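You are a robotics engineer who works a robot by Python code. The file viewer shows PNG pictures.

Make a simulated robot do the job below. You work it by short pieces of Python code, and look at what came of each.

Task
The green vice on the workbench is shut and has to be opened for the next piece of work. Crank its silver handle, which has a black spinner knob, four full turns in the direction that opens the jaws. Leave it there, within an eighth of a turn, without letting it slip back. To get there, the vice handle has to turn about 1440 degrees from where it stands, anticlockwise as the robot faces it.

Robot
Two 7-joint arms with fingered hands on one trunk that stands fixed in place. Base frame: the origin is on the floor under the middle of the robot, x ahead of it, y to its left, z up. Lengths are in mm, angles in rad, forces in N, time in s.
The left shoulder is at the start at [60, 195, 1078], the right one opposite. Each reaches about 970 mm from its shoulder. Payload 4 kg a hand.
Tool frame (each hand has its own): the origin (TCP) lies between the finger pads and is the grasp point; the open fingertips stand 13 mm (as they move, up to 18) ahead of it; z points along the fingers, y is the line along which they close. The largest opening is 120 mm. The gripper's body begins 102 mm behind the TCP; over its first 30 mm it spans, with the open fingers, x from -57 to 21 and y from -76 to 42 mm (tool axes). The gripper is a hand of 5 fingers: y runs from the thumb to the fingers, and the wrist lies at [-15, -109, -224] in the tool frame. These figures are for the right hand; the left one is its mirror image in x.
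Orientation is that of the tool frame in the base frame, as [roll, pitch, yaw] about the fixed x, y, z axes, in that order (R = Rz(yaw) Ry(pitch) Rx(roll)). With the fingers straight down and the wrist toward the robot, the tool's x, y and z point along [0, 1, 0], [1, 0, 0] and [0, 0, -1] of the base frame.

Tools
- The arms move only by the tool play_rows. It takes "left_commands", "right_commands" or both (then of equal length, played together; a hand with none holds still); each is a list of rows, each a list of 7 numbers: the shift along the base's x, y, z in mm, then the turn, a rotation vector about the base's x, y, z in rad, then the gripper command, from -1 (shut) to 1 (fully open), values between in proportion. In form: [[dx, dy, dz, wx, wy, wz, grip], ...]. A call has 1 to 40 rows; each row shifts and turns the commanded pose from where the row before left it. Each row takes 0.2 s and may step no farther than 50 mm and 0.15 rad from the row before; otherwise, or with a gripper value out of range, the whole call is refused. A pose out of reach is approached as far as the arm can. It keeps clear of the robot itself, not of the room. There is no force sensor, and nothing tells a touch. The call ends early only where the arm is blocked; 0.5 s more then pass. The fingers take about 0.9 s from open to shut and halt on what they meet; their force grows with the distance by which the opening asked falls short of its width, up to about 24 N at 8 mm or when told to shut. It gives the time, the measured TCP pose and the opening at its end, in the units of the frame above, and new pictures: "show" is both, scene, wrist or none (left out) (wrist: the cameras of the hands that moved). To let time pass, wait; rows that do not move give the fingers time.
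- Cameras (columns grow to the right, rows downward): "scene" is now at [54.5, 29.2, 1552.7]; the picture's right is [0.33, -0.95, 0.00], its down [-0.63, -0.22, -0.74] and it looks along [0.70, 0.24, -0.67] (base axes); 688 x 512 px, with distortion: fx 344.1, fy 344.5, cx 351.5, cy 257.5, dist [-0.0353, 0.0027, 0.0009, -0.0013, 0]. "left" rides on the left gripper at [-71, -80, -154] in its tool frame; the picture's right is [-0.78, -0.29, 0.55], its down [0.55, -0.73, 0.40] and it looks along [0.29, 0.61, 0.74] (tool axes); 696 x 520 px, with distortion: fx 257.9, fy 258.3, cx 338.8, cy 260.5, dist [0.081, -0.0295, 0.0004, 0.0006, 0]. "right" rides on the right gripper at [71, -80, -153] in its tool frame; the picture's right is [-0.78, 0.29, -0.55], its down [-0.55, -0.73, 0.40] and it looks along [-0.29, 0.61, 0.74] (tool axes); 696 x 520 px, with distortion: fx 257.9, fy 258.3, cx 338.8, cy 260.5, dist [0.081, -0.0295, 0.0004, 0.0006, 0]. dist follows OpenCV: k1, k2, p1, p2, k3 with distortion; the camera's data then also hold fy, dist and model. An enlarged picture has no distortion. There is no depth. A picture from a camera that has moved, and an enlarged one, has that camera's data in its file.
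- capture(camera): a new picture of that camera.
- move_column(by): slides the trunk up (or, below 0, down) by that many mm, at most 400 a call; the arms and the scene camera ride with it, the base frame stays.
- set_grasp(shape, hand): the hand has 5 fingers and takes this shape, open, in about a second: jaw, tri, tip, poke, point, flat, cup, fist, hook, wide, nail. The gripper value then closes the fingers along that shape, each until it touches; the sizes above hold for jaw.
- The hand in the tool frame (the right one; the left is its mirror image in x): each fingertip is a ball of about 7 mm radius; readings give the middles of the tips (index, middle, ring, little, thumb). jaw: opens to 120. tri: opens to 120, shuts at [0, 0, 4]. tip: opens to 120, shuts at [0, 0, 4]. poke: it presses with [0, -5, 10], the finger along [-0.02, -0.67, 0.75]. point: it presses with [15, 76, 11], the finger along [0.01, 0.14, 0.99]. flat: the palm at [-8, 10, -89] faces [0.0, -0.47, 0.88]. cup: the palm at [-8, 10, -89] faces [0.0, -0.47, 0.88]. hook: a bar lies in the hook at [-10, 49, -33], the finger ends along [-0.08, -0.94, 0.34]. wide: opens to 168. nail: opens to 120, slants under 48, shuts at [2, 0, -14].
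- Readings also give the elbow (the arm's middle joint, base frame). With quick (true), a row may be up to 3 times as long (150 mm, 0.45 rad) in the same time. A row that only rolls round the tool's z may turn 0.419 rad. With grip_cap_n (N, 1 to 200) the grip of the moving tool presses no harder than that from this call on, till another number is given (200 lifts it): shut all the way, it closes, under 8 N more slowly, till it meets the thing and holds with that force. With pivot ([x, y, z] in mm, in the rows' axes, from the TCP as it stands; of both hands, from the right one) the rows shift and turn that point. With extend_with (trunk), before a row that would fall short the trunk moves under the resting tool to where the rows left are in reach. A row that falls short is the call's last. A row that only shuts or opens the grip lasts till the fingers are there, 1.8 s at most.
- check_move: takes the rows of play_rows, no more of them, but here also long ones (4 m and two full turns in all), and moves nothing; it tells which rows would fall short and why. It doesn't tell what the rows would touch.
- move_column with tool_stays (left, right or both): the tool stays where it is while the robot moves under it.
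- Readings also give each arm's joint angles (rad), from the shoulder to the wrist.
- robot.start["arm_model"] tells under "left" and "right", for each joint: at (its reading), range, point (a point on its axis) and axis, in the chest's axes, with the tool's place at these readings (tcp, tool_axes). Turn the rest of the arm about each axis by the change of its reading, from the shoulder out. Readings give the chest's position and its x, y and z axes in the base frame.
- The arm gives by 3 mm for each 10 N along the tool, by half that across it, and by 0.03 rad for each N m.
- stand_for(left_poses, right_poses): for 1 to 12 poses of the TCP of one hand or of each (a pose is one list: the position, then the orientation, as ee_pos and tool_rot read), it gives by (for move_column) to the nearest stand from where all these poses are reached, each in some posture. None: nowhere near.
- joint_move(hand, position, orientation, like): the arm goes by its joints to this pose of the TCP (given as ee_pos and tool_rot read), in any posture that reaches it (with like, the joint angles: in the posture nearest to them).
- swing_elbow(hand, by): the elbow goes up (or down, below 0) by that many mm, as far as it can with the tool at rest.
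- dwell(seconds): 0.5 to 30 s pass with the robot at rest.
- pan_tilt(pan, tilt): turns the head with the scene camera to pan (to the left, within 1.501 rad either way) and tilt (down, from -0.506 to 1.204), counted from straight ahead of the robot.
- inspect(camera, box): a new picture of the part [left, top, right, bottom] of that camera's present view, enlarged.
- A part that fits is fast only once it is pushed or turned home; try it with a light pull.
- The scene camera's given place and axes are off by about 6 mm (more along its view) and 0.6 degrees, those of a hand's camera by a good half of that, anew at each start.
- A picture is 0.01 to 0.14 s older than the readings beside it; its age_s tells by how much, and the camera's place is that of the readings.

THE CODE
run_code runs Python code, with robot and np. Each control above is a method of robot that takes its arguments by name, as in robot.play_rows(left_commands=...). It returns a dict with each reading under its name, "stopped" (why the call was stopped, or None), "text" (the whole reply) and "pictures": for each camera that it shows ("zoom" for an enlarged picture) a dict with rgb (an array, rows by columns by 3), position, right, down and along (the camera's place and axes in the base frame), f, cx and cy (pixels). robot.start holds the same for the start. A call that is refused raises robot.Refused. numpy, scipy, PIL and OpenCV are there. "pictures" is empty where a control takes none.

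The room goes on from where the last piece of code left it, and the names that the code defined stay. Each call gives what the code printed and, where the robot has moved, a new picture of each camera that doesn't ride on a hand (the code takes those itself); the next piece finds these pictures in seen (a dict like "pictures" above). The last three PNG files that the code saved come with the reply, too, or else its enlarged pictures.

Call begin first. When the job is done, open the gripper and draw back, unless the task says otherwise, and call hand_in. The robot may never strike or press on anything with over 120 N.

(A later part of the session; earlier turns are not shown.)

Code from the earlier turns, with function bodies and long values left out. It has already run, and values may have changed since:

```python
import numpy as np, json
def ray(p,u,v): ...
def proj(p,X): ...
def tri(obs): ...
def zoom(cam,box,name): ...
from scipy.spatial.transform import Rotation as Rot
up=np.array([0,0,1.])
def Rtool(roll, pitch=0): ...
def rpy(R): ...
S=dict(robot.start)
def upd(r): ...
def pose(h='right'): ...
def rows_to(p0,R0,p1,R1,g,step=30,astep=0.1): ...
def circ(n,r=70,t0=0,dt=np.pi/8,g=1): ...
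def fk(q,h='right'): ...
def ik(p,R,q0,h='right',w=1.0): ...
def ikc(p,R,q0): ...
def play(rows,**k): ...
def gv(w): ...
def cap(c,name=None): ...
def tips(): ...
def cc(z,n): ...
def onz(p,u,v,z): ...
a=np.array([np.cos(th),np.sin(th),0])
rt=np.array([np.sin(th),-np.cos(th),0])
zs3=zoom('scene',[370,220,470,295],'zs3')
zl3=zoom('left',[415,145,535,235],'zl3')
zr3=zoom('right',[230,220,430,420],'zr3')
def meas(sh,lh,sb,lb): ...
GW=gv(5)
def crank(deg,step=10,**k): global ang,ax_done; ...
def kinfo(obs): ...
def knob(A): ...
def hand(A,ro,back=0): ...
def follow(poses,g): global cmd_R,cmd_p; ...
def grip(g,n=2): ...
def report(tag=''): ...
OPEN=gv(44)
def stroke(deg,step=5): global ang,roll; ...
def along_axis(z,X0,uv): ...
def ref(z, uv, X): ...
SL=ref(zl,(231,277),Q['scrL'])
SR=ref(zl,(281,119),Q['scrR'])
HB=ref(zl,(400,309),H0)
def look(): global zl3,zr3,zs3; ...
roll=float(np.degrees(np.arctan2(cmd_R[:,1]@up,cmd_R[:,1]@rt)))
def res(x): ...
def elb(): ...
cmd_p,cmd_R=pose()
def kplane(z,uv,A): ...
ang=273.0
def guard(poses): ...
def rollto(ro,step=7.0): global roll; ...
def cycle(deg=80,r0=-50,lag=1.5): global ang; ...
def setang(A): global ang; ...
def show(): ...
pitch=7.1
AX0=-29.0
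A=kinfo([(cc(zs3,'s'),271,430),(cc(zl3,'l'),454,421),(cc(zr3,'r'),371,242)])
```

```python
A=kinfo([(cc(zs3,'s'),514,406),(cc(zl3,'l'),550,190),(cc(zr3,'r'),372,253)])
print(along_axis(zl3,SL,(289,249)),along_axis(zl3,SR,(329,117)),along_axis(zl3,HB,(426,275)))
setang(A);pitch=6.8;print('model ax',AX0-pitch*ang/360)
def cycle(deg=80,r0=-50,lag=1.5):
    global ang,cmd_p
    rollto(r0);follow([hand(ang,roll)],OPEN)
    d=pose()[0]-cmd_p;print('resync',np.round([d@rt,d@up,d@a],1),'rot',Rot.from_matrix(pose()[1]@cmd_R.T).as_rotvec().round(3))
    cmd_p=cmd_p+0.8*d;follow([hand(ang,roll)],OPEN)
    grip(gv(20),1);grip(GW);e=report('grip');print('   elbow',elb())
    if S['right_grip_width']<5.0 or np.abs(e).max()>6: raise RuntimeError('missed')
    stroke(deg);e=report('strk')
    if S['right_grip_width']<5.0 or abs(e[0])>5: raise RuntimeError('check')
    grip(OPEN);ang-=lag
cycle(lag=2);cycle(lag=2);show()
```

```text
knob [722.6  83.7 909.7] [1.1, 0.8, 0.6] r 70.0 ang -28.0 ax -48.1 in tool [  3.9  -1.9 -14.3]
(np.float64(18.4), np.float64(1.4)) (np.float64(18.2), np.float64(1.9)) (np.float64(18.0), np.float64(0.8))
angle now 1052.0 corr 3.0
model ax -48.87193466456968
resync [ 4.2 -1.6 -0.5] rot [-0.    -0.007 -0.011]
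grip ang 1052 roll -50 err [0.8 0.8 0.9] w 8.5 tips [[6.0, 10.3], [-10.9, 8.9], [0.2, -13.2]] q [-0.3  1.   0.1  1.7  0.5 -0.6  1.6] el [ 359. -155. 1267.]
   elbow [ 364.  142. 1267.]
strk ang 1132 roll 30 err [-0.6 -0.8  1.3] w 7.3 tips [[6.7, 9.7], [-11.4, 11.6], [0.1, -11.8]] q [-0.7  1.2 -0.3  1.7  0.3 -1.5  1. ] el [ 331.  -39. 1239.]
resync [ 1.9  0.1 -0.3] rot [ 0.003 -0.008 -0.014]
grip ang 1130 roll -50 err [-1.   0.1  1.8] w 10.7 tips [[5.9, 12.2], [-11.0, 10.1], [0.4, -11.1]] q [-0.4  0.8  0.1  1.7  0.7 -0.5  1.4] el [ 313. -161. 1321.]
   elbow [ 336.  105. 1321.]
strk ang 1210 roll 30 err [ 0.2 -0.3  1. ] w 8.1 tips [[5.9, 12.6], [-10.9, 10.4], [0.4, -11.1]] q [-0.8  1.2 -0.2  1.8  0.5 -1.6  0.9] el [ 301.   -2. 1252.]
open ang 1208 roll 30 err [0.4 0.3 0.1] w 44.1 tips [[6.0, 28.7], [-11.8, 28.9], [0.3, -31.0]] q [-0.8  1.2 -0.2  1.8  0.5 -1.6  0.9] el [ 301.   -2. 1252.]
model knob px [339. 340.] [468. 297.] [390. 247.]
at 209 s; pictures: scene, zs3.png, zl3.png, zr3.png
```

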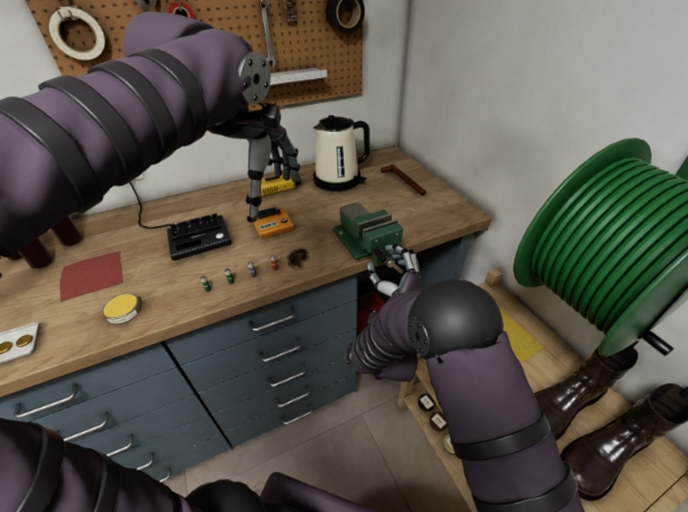

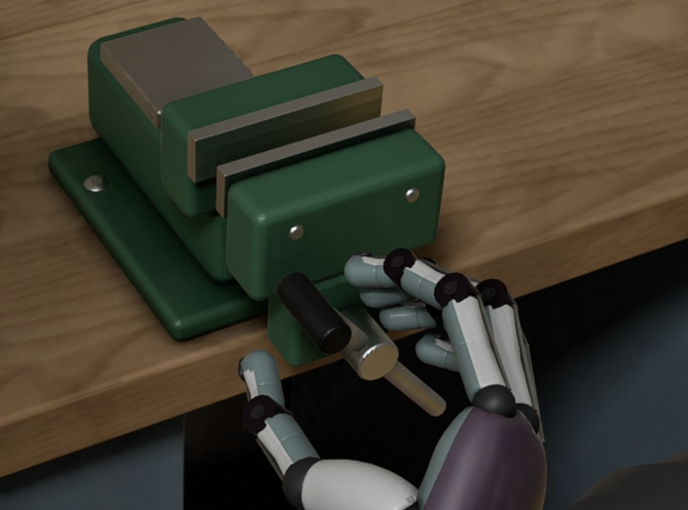

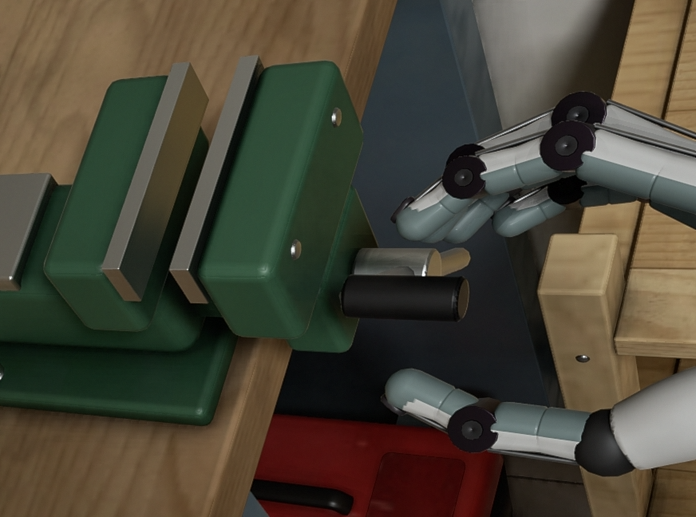

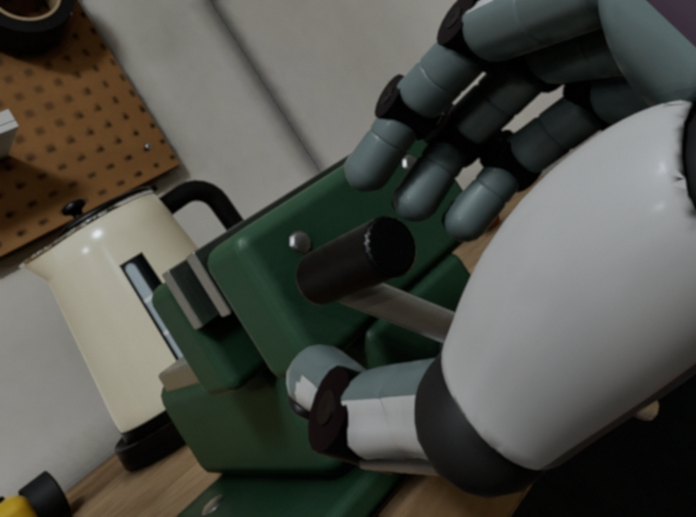

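```python
A=kinfo([(cc(zs3,'s'),336,339),(cc(zl3,'l'),464,299),(cc(zr3,'r'),391,248)])
print(along_axis(zl3,SL,(295,249)),along_axis(zl3,SR,(336,117)))
setang(A);print('model ax',AX0-pitch*ang/360)
cycle(lag=1.5);cycle(lag=1.5);show()
```

```text
knob [646.1 155.4 996.8] [0.4, 0.4, 0.7] r 69.3 ang 128.4 ax -50.7 in tool [ -1.3   2.4 -14. ]
(np.float64(20.7), np.float64(1.6)) (np.float64(21.0), np.float64(2.6))
angle now 1208.4 corr 0.3
model ax -51.82503313458736
resync [0.3 0.6 1.6] rot [ 0.005 -0.005 -0.011]
grip ang 1208 roll -50 err [0.8 1.  0.4] w 8.8 tips [[6.6, 12.1], [-10.7, 8.7], [0.1, -11.8]] q [-0.5  0.8  0.2  1.8  0.9 -0.7  1.4] el [ 302. -139. 1329.]
   elbow [ 313.  113. 1329.]
strk ang 1288 roll 30 err [ 1.4  0.8 -0.4] w 7.3 tips [[6.1, 11.7], [-10.9, 8.0], [0.0, -13.2]] q [-0.8  1.4 -0.2  1.7  0.5 -1.6  1. ] el [ 310.   33. 1181.]
resync [-0.8 -1.8 -0.8] rot [ 0.007 -0.01  -0.006]
grip ang 1287 roll -50 err [-1.1  0.4  0.7] w 7.6 tips [[6.3, 11.4], [-10.7, 13.0], [0.3, -11.4]] q [-0.5  1.   0.2  1.8  0.7 -0.8  1.5] el [ 339. -110. 1275.]
   elbow [ 319.  159. 1275.]
strk ang 1367 roll 30 err [-0.7 -0.2 -0.2] w 7.9 tips [[6.6, 12.2], [-10.8, 12.3], [0.8, -11.4]] q [-0.7  1.5 -0.3  1.6  0.4 -1.6  1. ] el [ 349.    7. 1138.]
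open ang 1365 roll 30 err [1.2 0.3 0.9] w 43.8 tips [[6.2, 28.8], [-10.7, 29.3], [-0.3, -30.6]] q [-0.7  1.5 -0.3  1.6  0.4 -1.6  1. ] el [ 349.    7. 1138.]
model knob px [437. 498.] [555. 319.] [381. 260.]
at 236 s; pictures: scene, zs3.png, zl3.png, zr3.png
```

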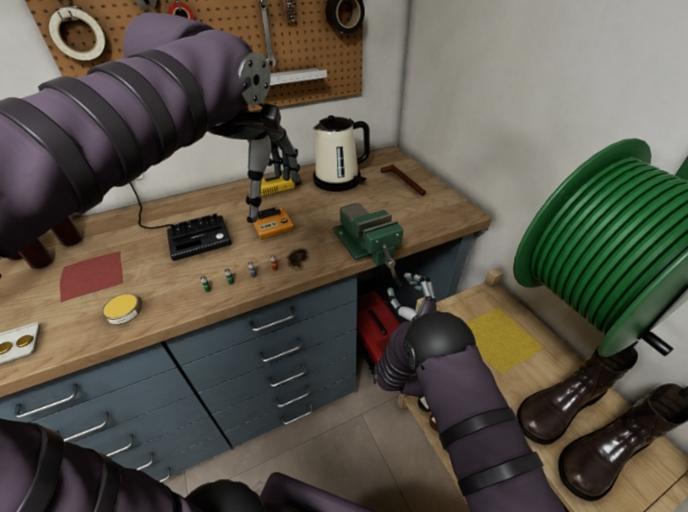

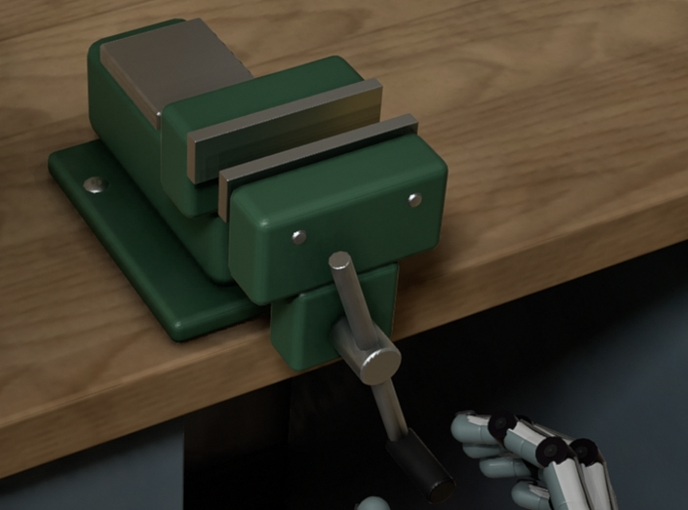

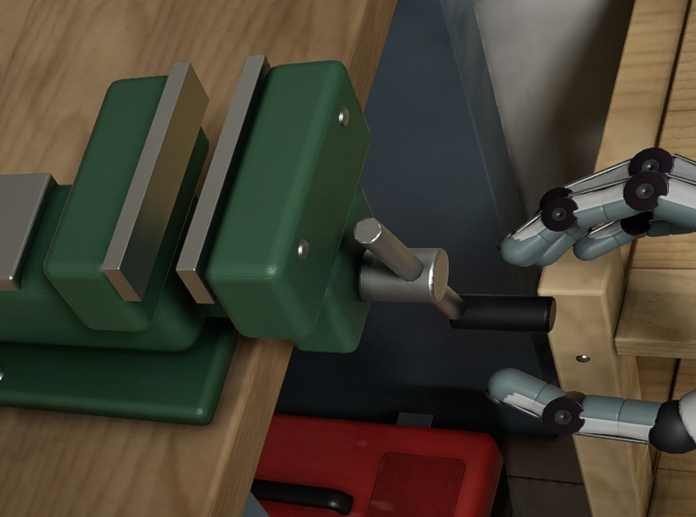

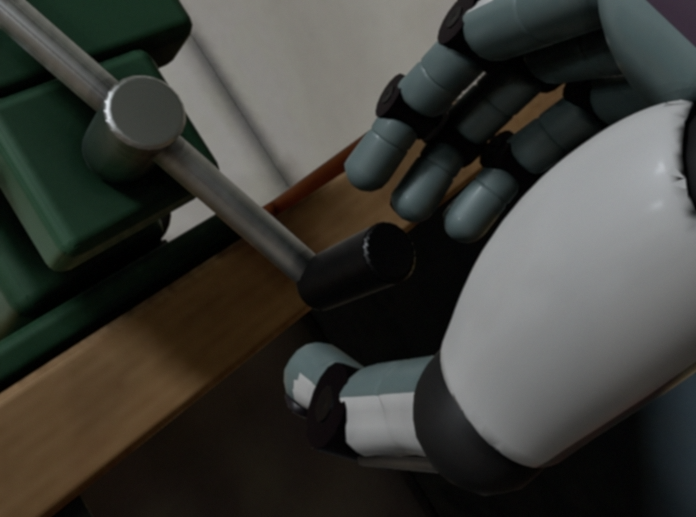

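```python
A=kinfo([(cc(zs3,'s'),441,491),(cc(zl3,'l'),552,315),(cc(zr3,'r'),390,253)])
setang(A)
cycle(deg=1441-ang,lag=1.0)
ps_=[hand(ang,roll,back=b) for b in (6,14,24,36,50,70,90,110,130)]
print('elbow guard',guard(ps_))
assert guard(ps_)<405
follow(ps_,OPEN);report('back');print(elb())
upd(robot.dwell(seconds=3))
zs3=zoom('scene',[320,180,440,290],'zs3')
zl3=zoom('left',[375,155,520,265],'zl3')
```

```text
knob [690.8 108.2 875.1] [1.1, 1.4, 1.2] r 70.9 ang -72.0 ax -53.0 in tool [ -1.1   1.1 -14. ]
angle now 1368.0 corr 2.7
resync [ 1.7 -0.1  0.4] rot [ 0.001 -0.012 -0.012]
grip ang 1368 roll -50 err [-0.9  1.3  0.8] w 8.8 tips [[6.6, 10.7], [-11.5, 11.5], [0.2, -10.2]] q [-0.4  1.1  0.1  1.8  0.5 -0.8  1.6] el [ 361. -132. 1254.]
   elbow [ 350.  159. 1254.]
strk ang 1441 roll 23 err [-0.6 -0.   0.6] w 8.0 tips [[6.0, 9.5], [-11.5, 11.5], [-0.1, -13.0]] q [-0.6  1.3 -0.3  1.7  0.3 -1.5  1.1] el [ 352.  -38. 1208.]
elbow guard 285.9516875283173
back ang 1440 roll 23 err [0.9 2.2 0.1] w 42.9 tips [[6.2, 28.6], [-11.6, 29.0], [-0.7, -29.6]] q [-0.6  1.2 -0.4  2.1  0.2 -1.8  1.3] el [ 348.  -58. 1237.]
[ 288.  203. 1237.]
at 254 s; pictures: scene, zs3.png, zl3.png
```

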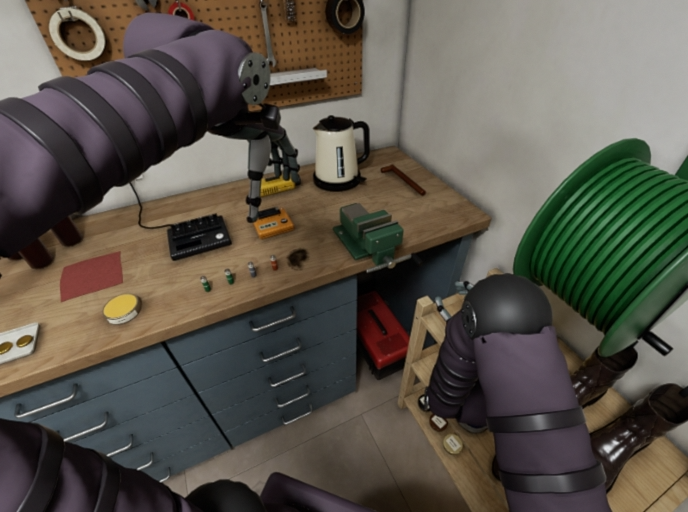

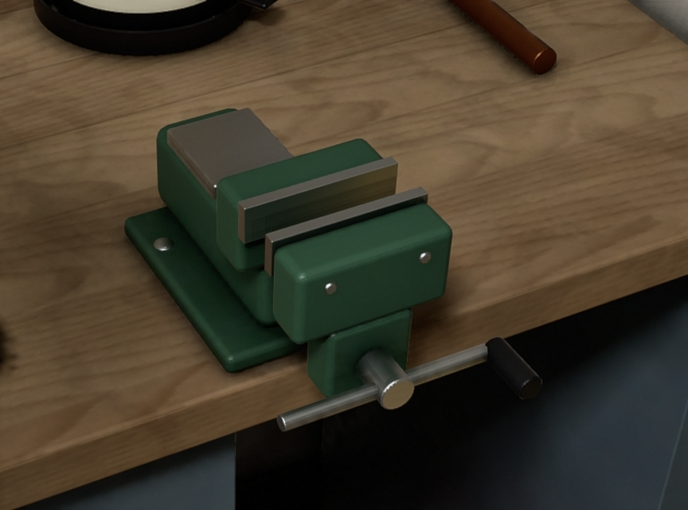

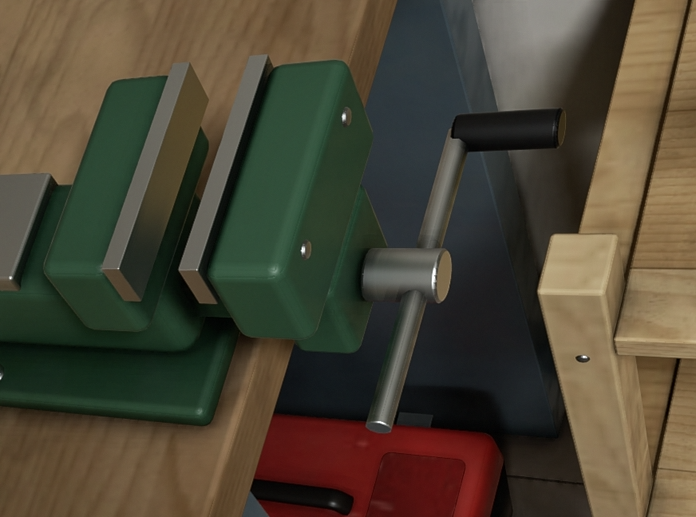

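```python
h,A=meas((398,393),(444,276),(283,425),(378,427))
print('jaw travel',along_axis(zl3,SL,(306,250)),along_axis(zl3,SR,(346,117)))
grip(1.0);upd(robot.dwell(seconds=5))
zl4=zoom('left',[375,155,520,265],'zl4')
print(S['right_ee_pos'],S['right_grip_width'],np.abs(zl4['rgb'].astype(float)-zl3['rgb']).mean())
cap('left')
```

```text
hub [693.8 143.5 942.7] [0.7, 0.7] rel H0 [ -0.7   0.2 -25.7] barend [654.9 198.3 936.2] [0.8, 0.8] len 66.5 angle 5.6
jaw travel (np.float64(24.9), np.float64(2.5)) (np.float64(24.8), np.float64(3.2))
[642.1, -9.7, 945.4] 111.7 3.9790504087092495
at 266 s; pictures: scene, zl4.png, left.png
```

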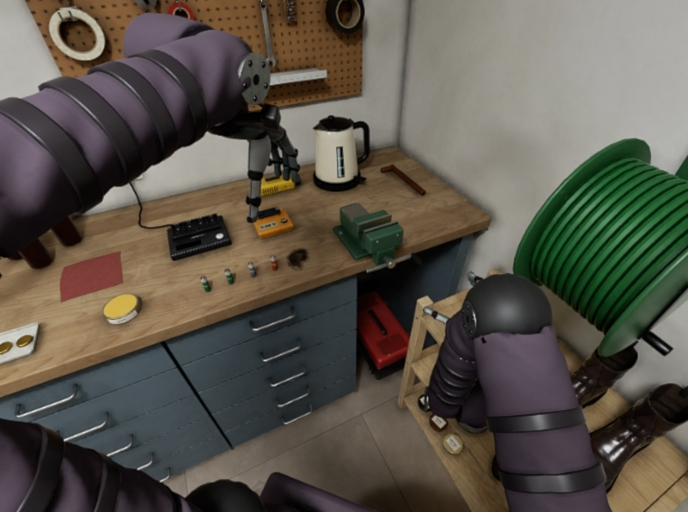

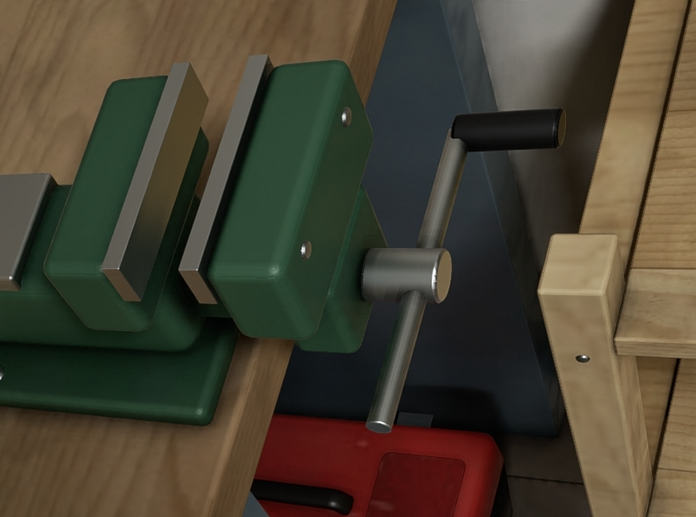

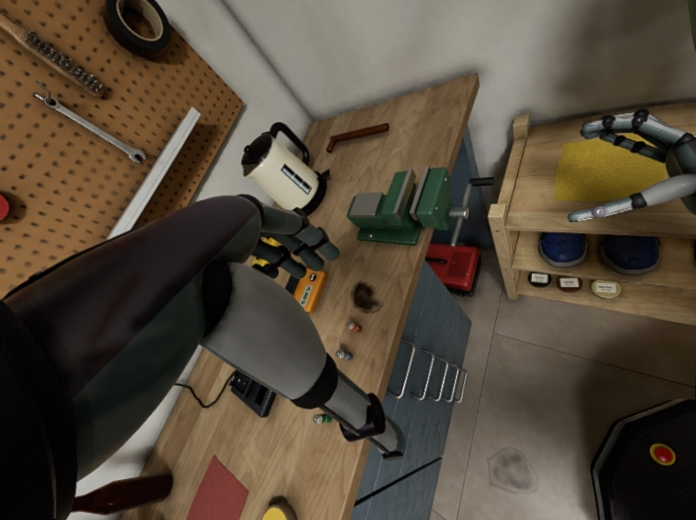

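```python
grip(1.0,3);print(S['right_grip_width'],S['right_fingertips'],tips().round(),pose()[0]-cmd_p)
cap('right');z=zoom('left',[540,80,696,260],'zh')
```

```text
111.7 [[6.3, 67.9, 5.4], [-12.2, 66.0, 5.3], [-27.0, 67.8, 0.1], [-43.2, 68.6, -17.9], [0.8, -67.3, 1.2]] [[688. -48. 978.]
 [692. -52. 960.]
 [694. -61. 947.]
 [687. -78. 933.]
 [599.  35. 920.]] [ 0.6701274  -0.53708948  1.97919938]
at 271 s; pictures: scene, right.png, zh.png
```

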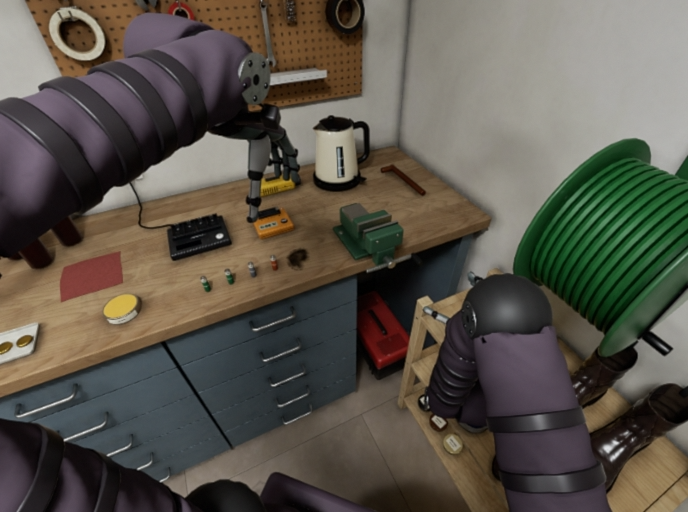

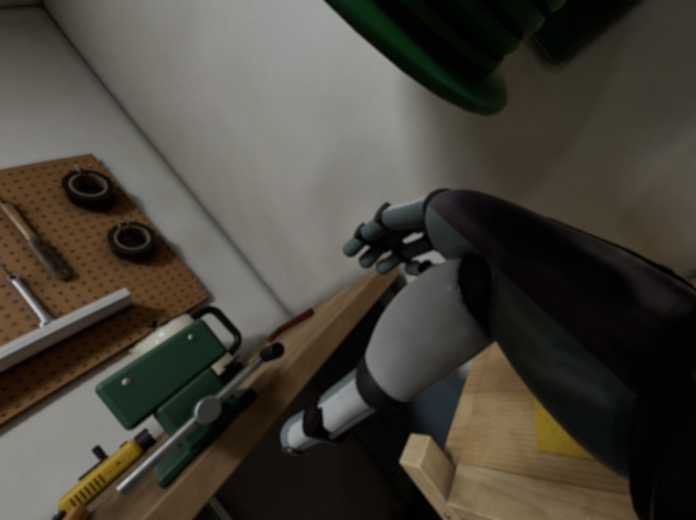

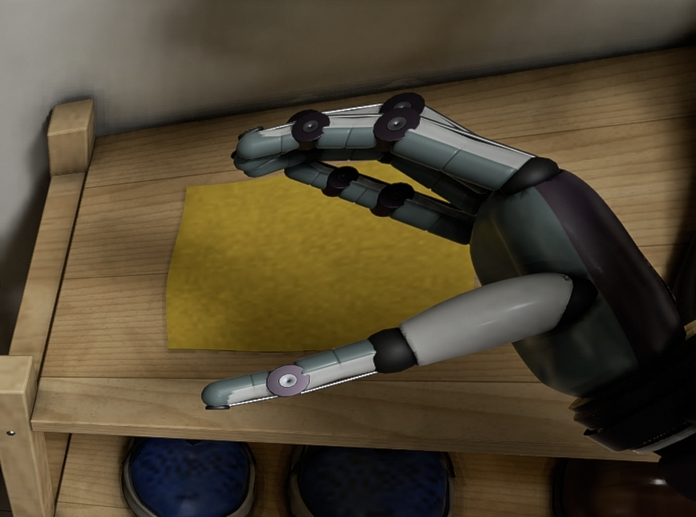

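Request:
hand_in()

```text
Handed in.
```

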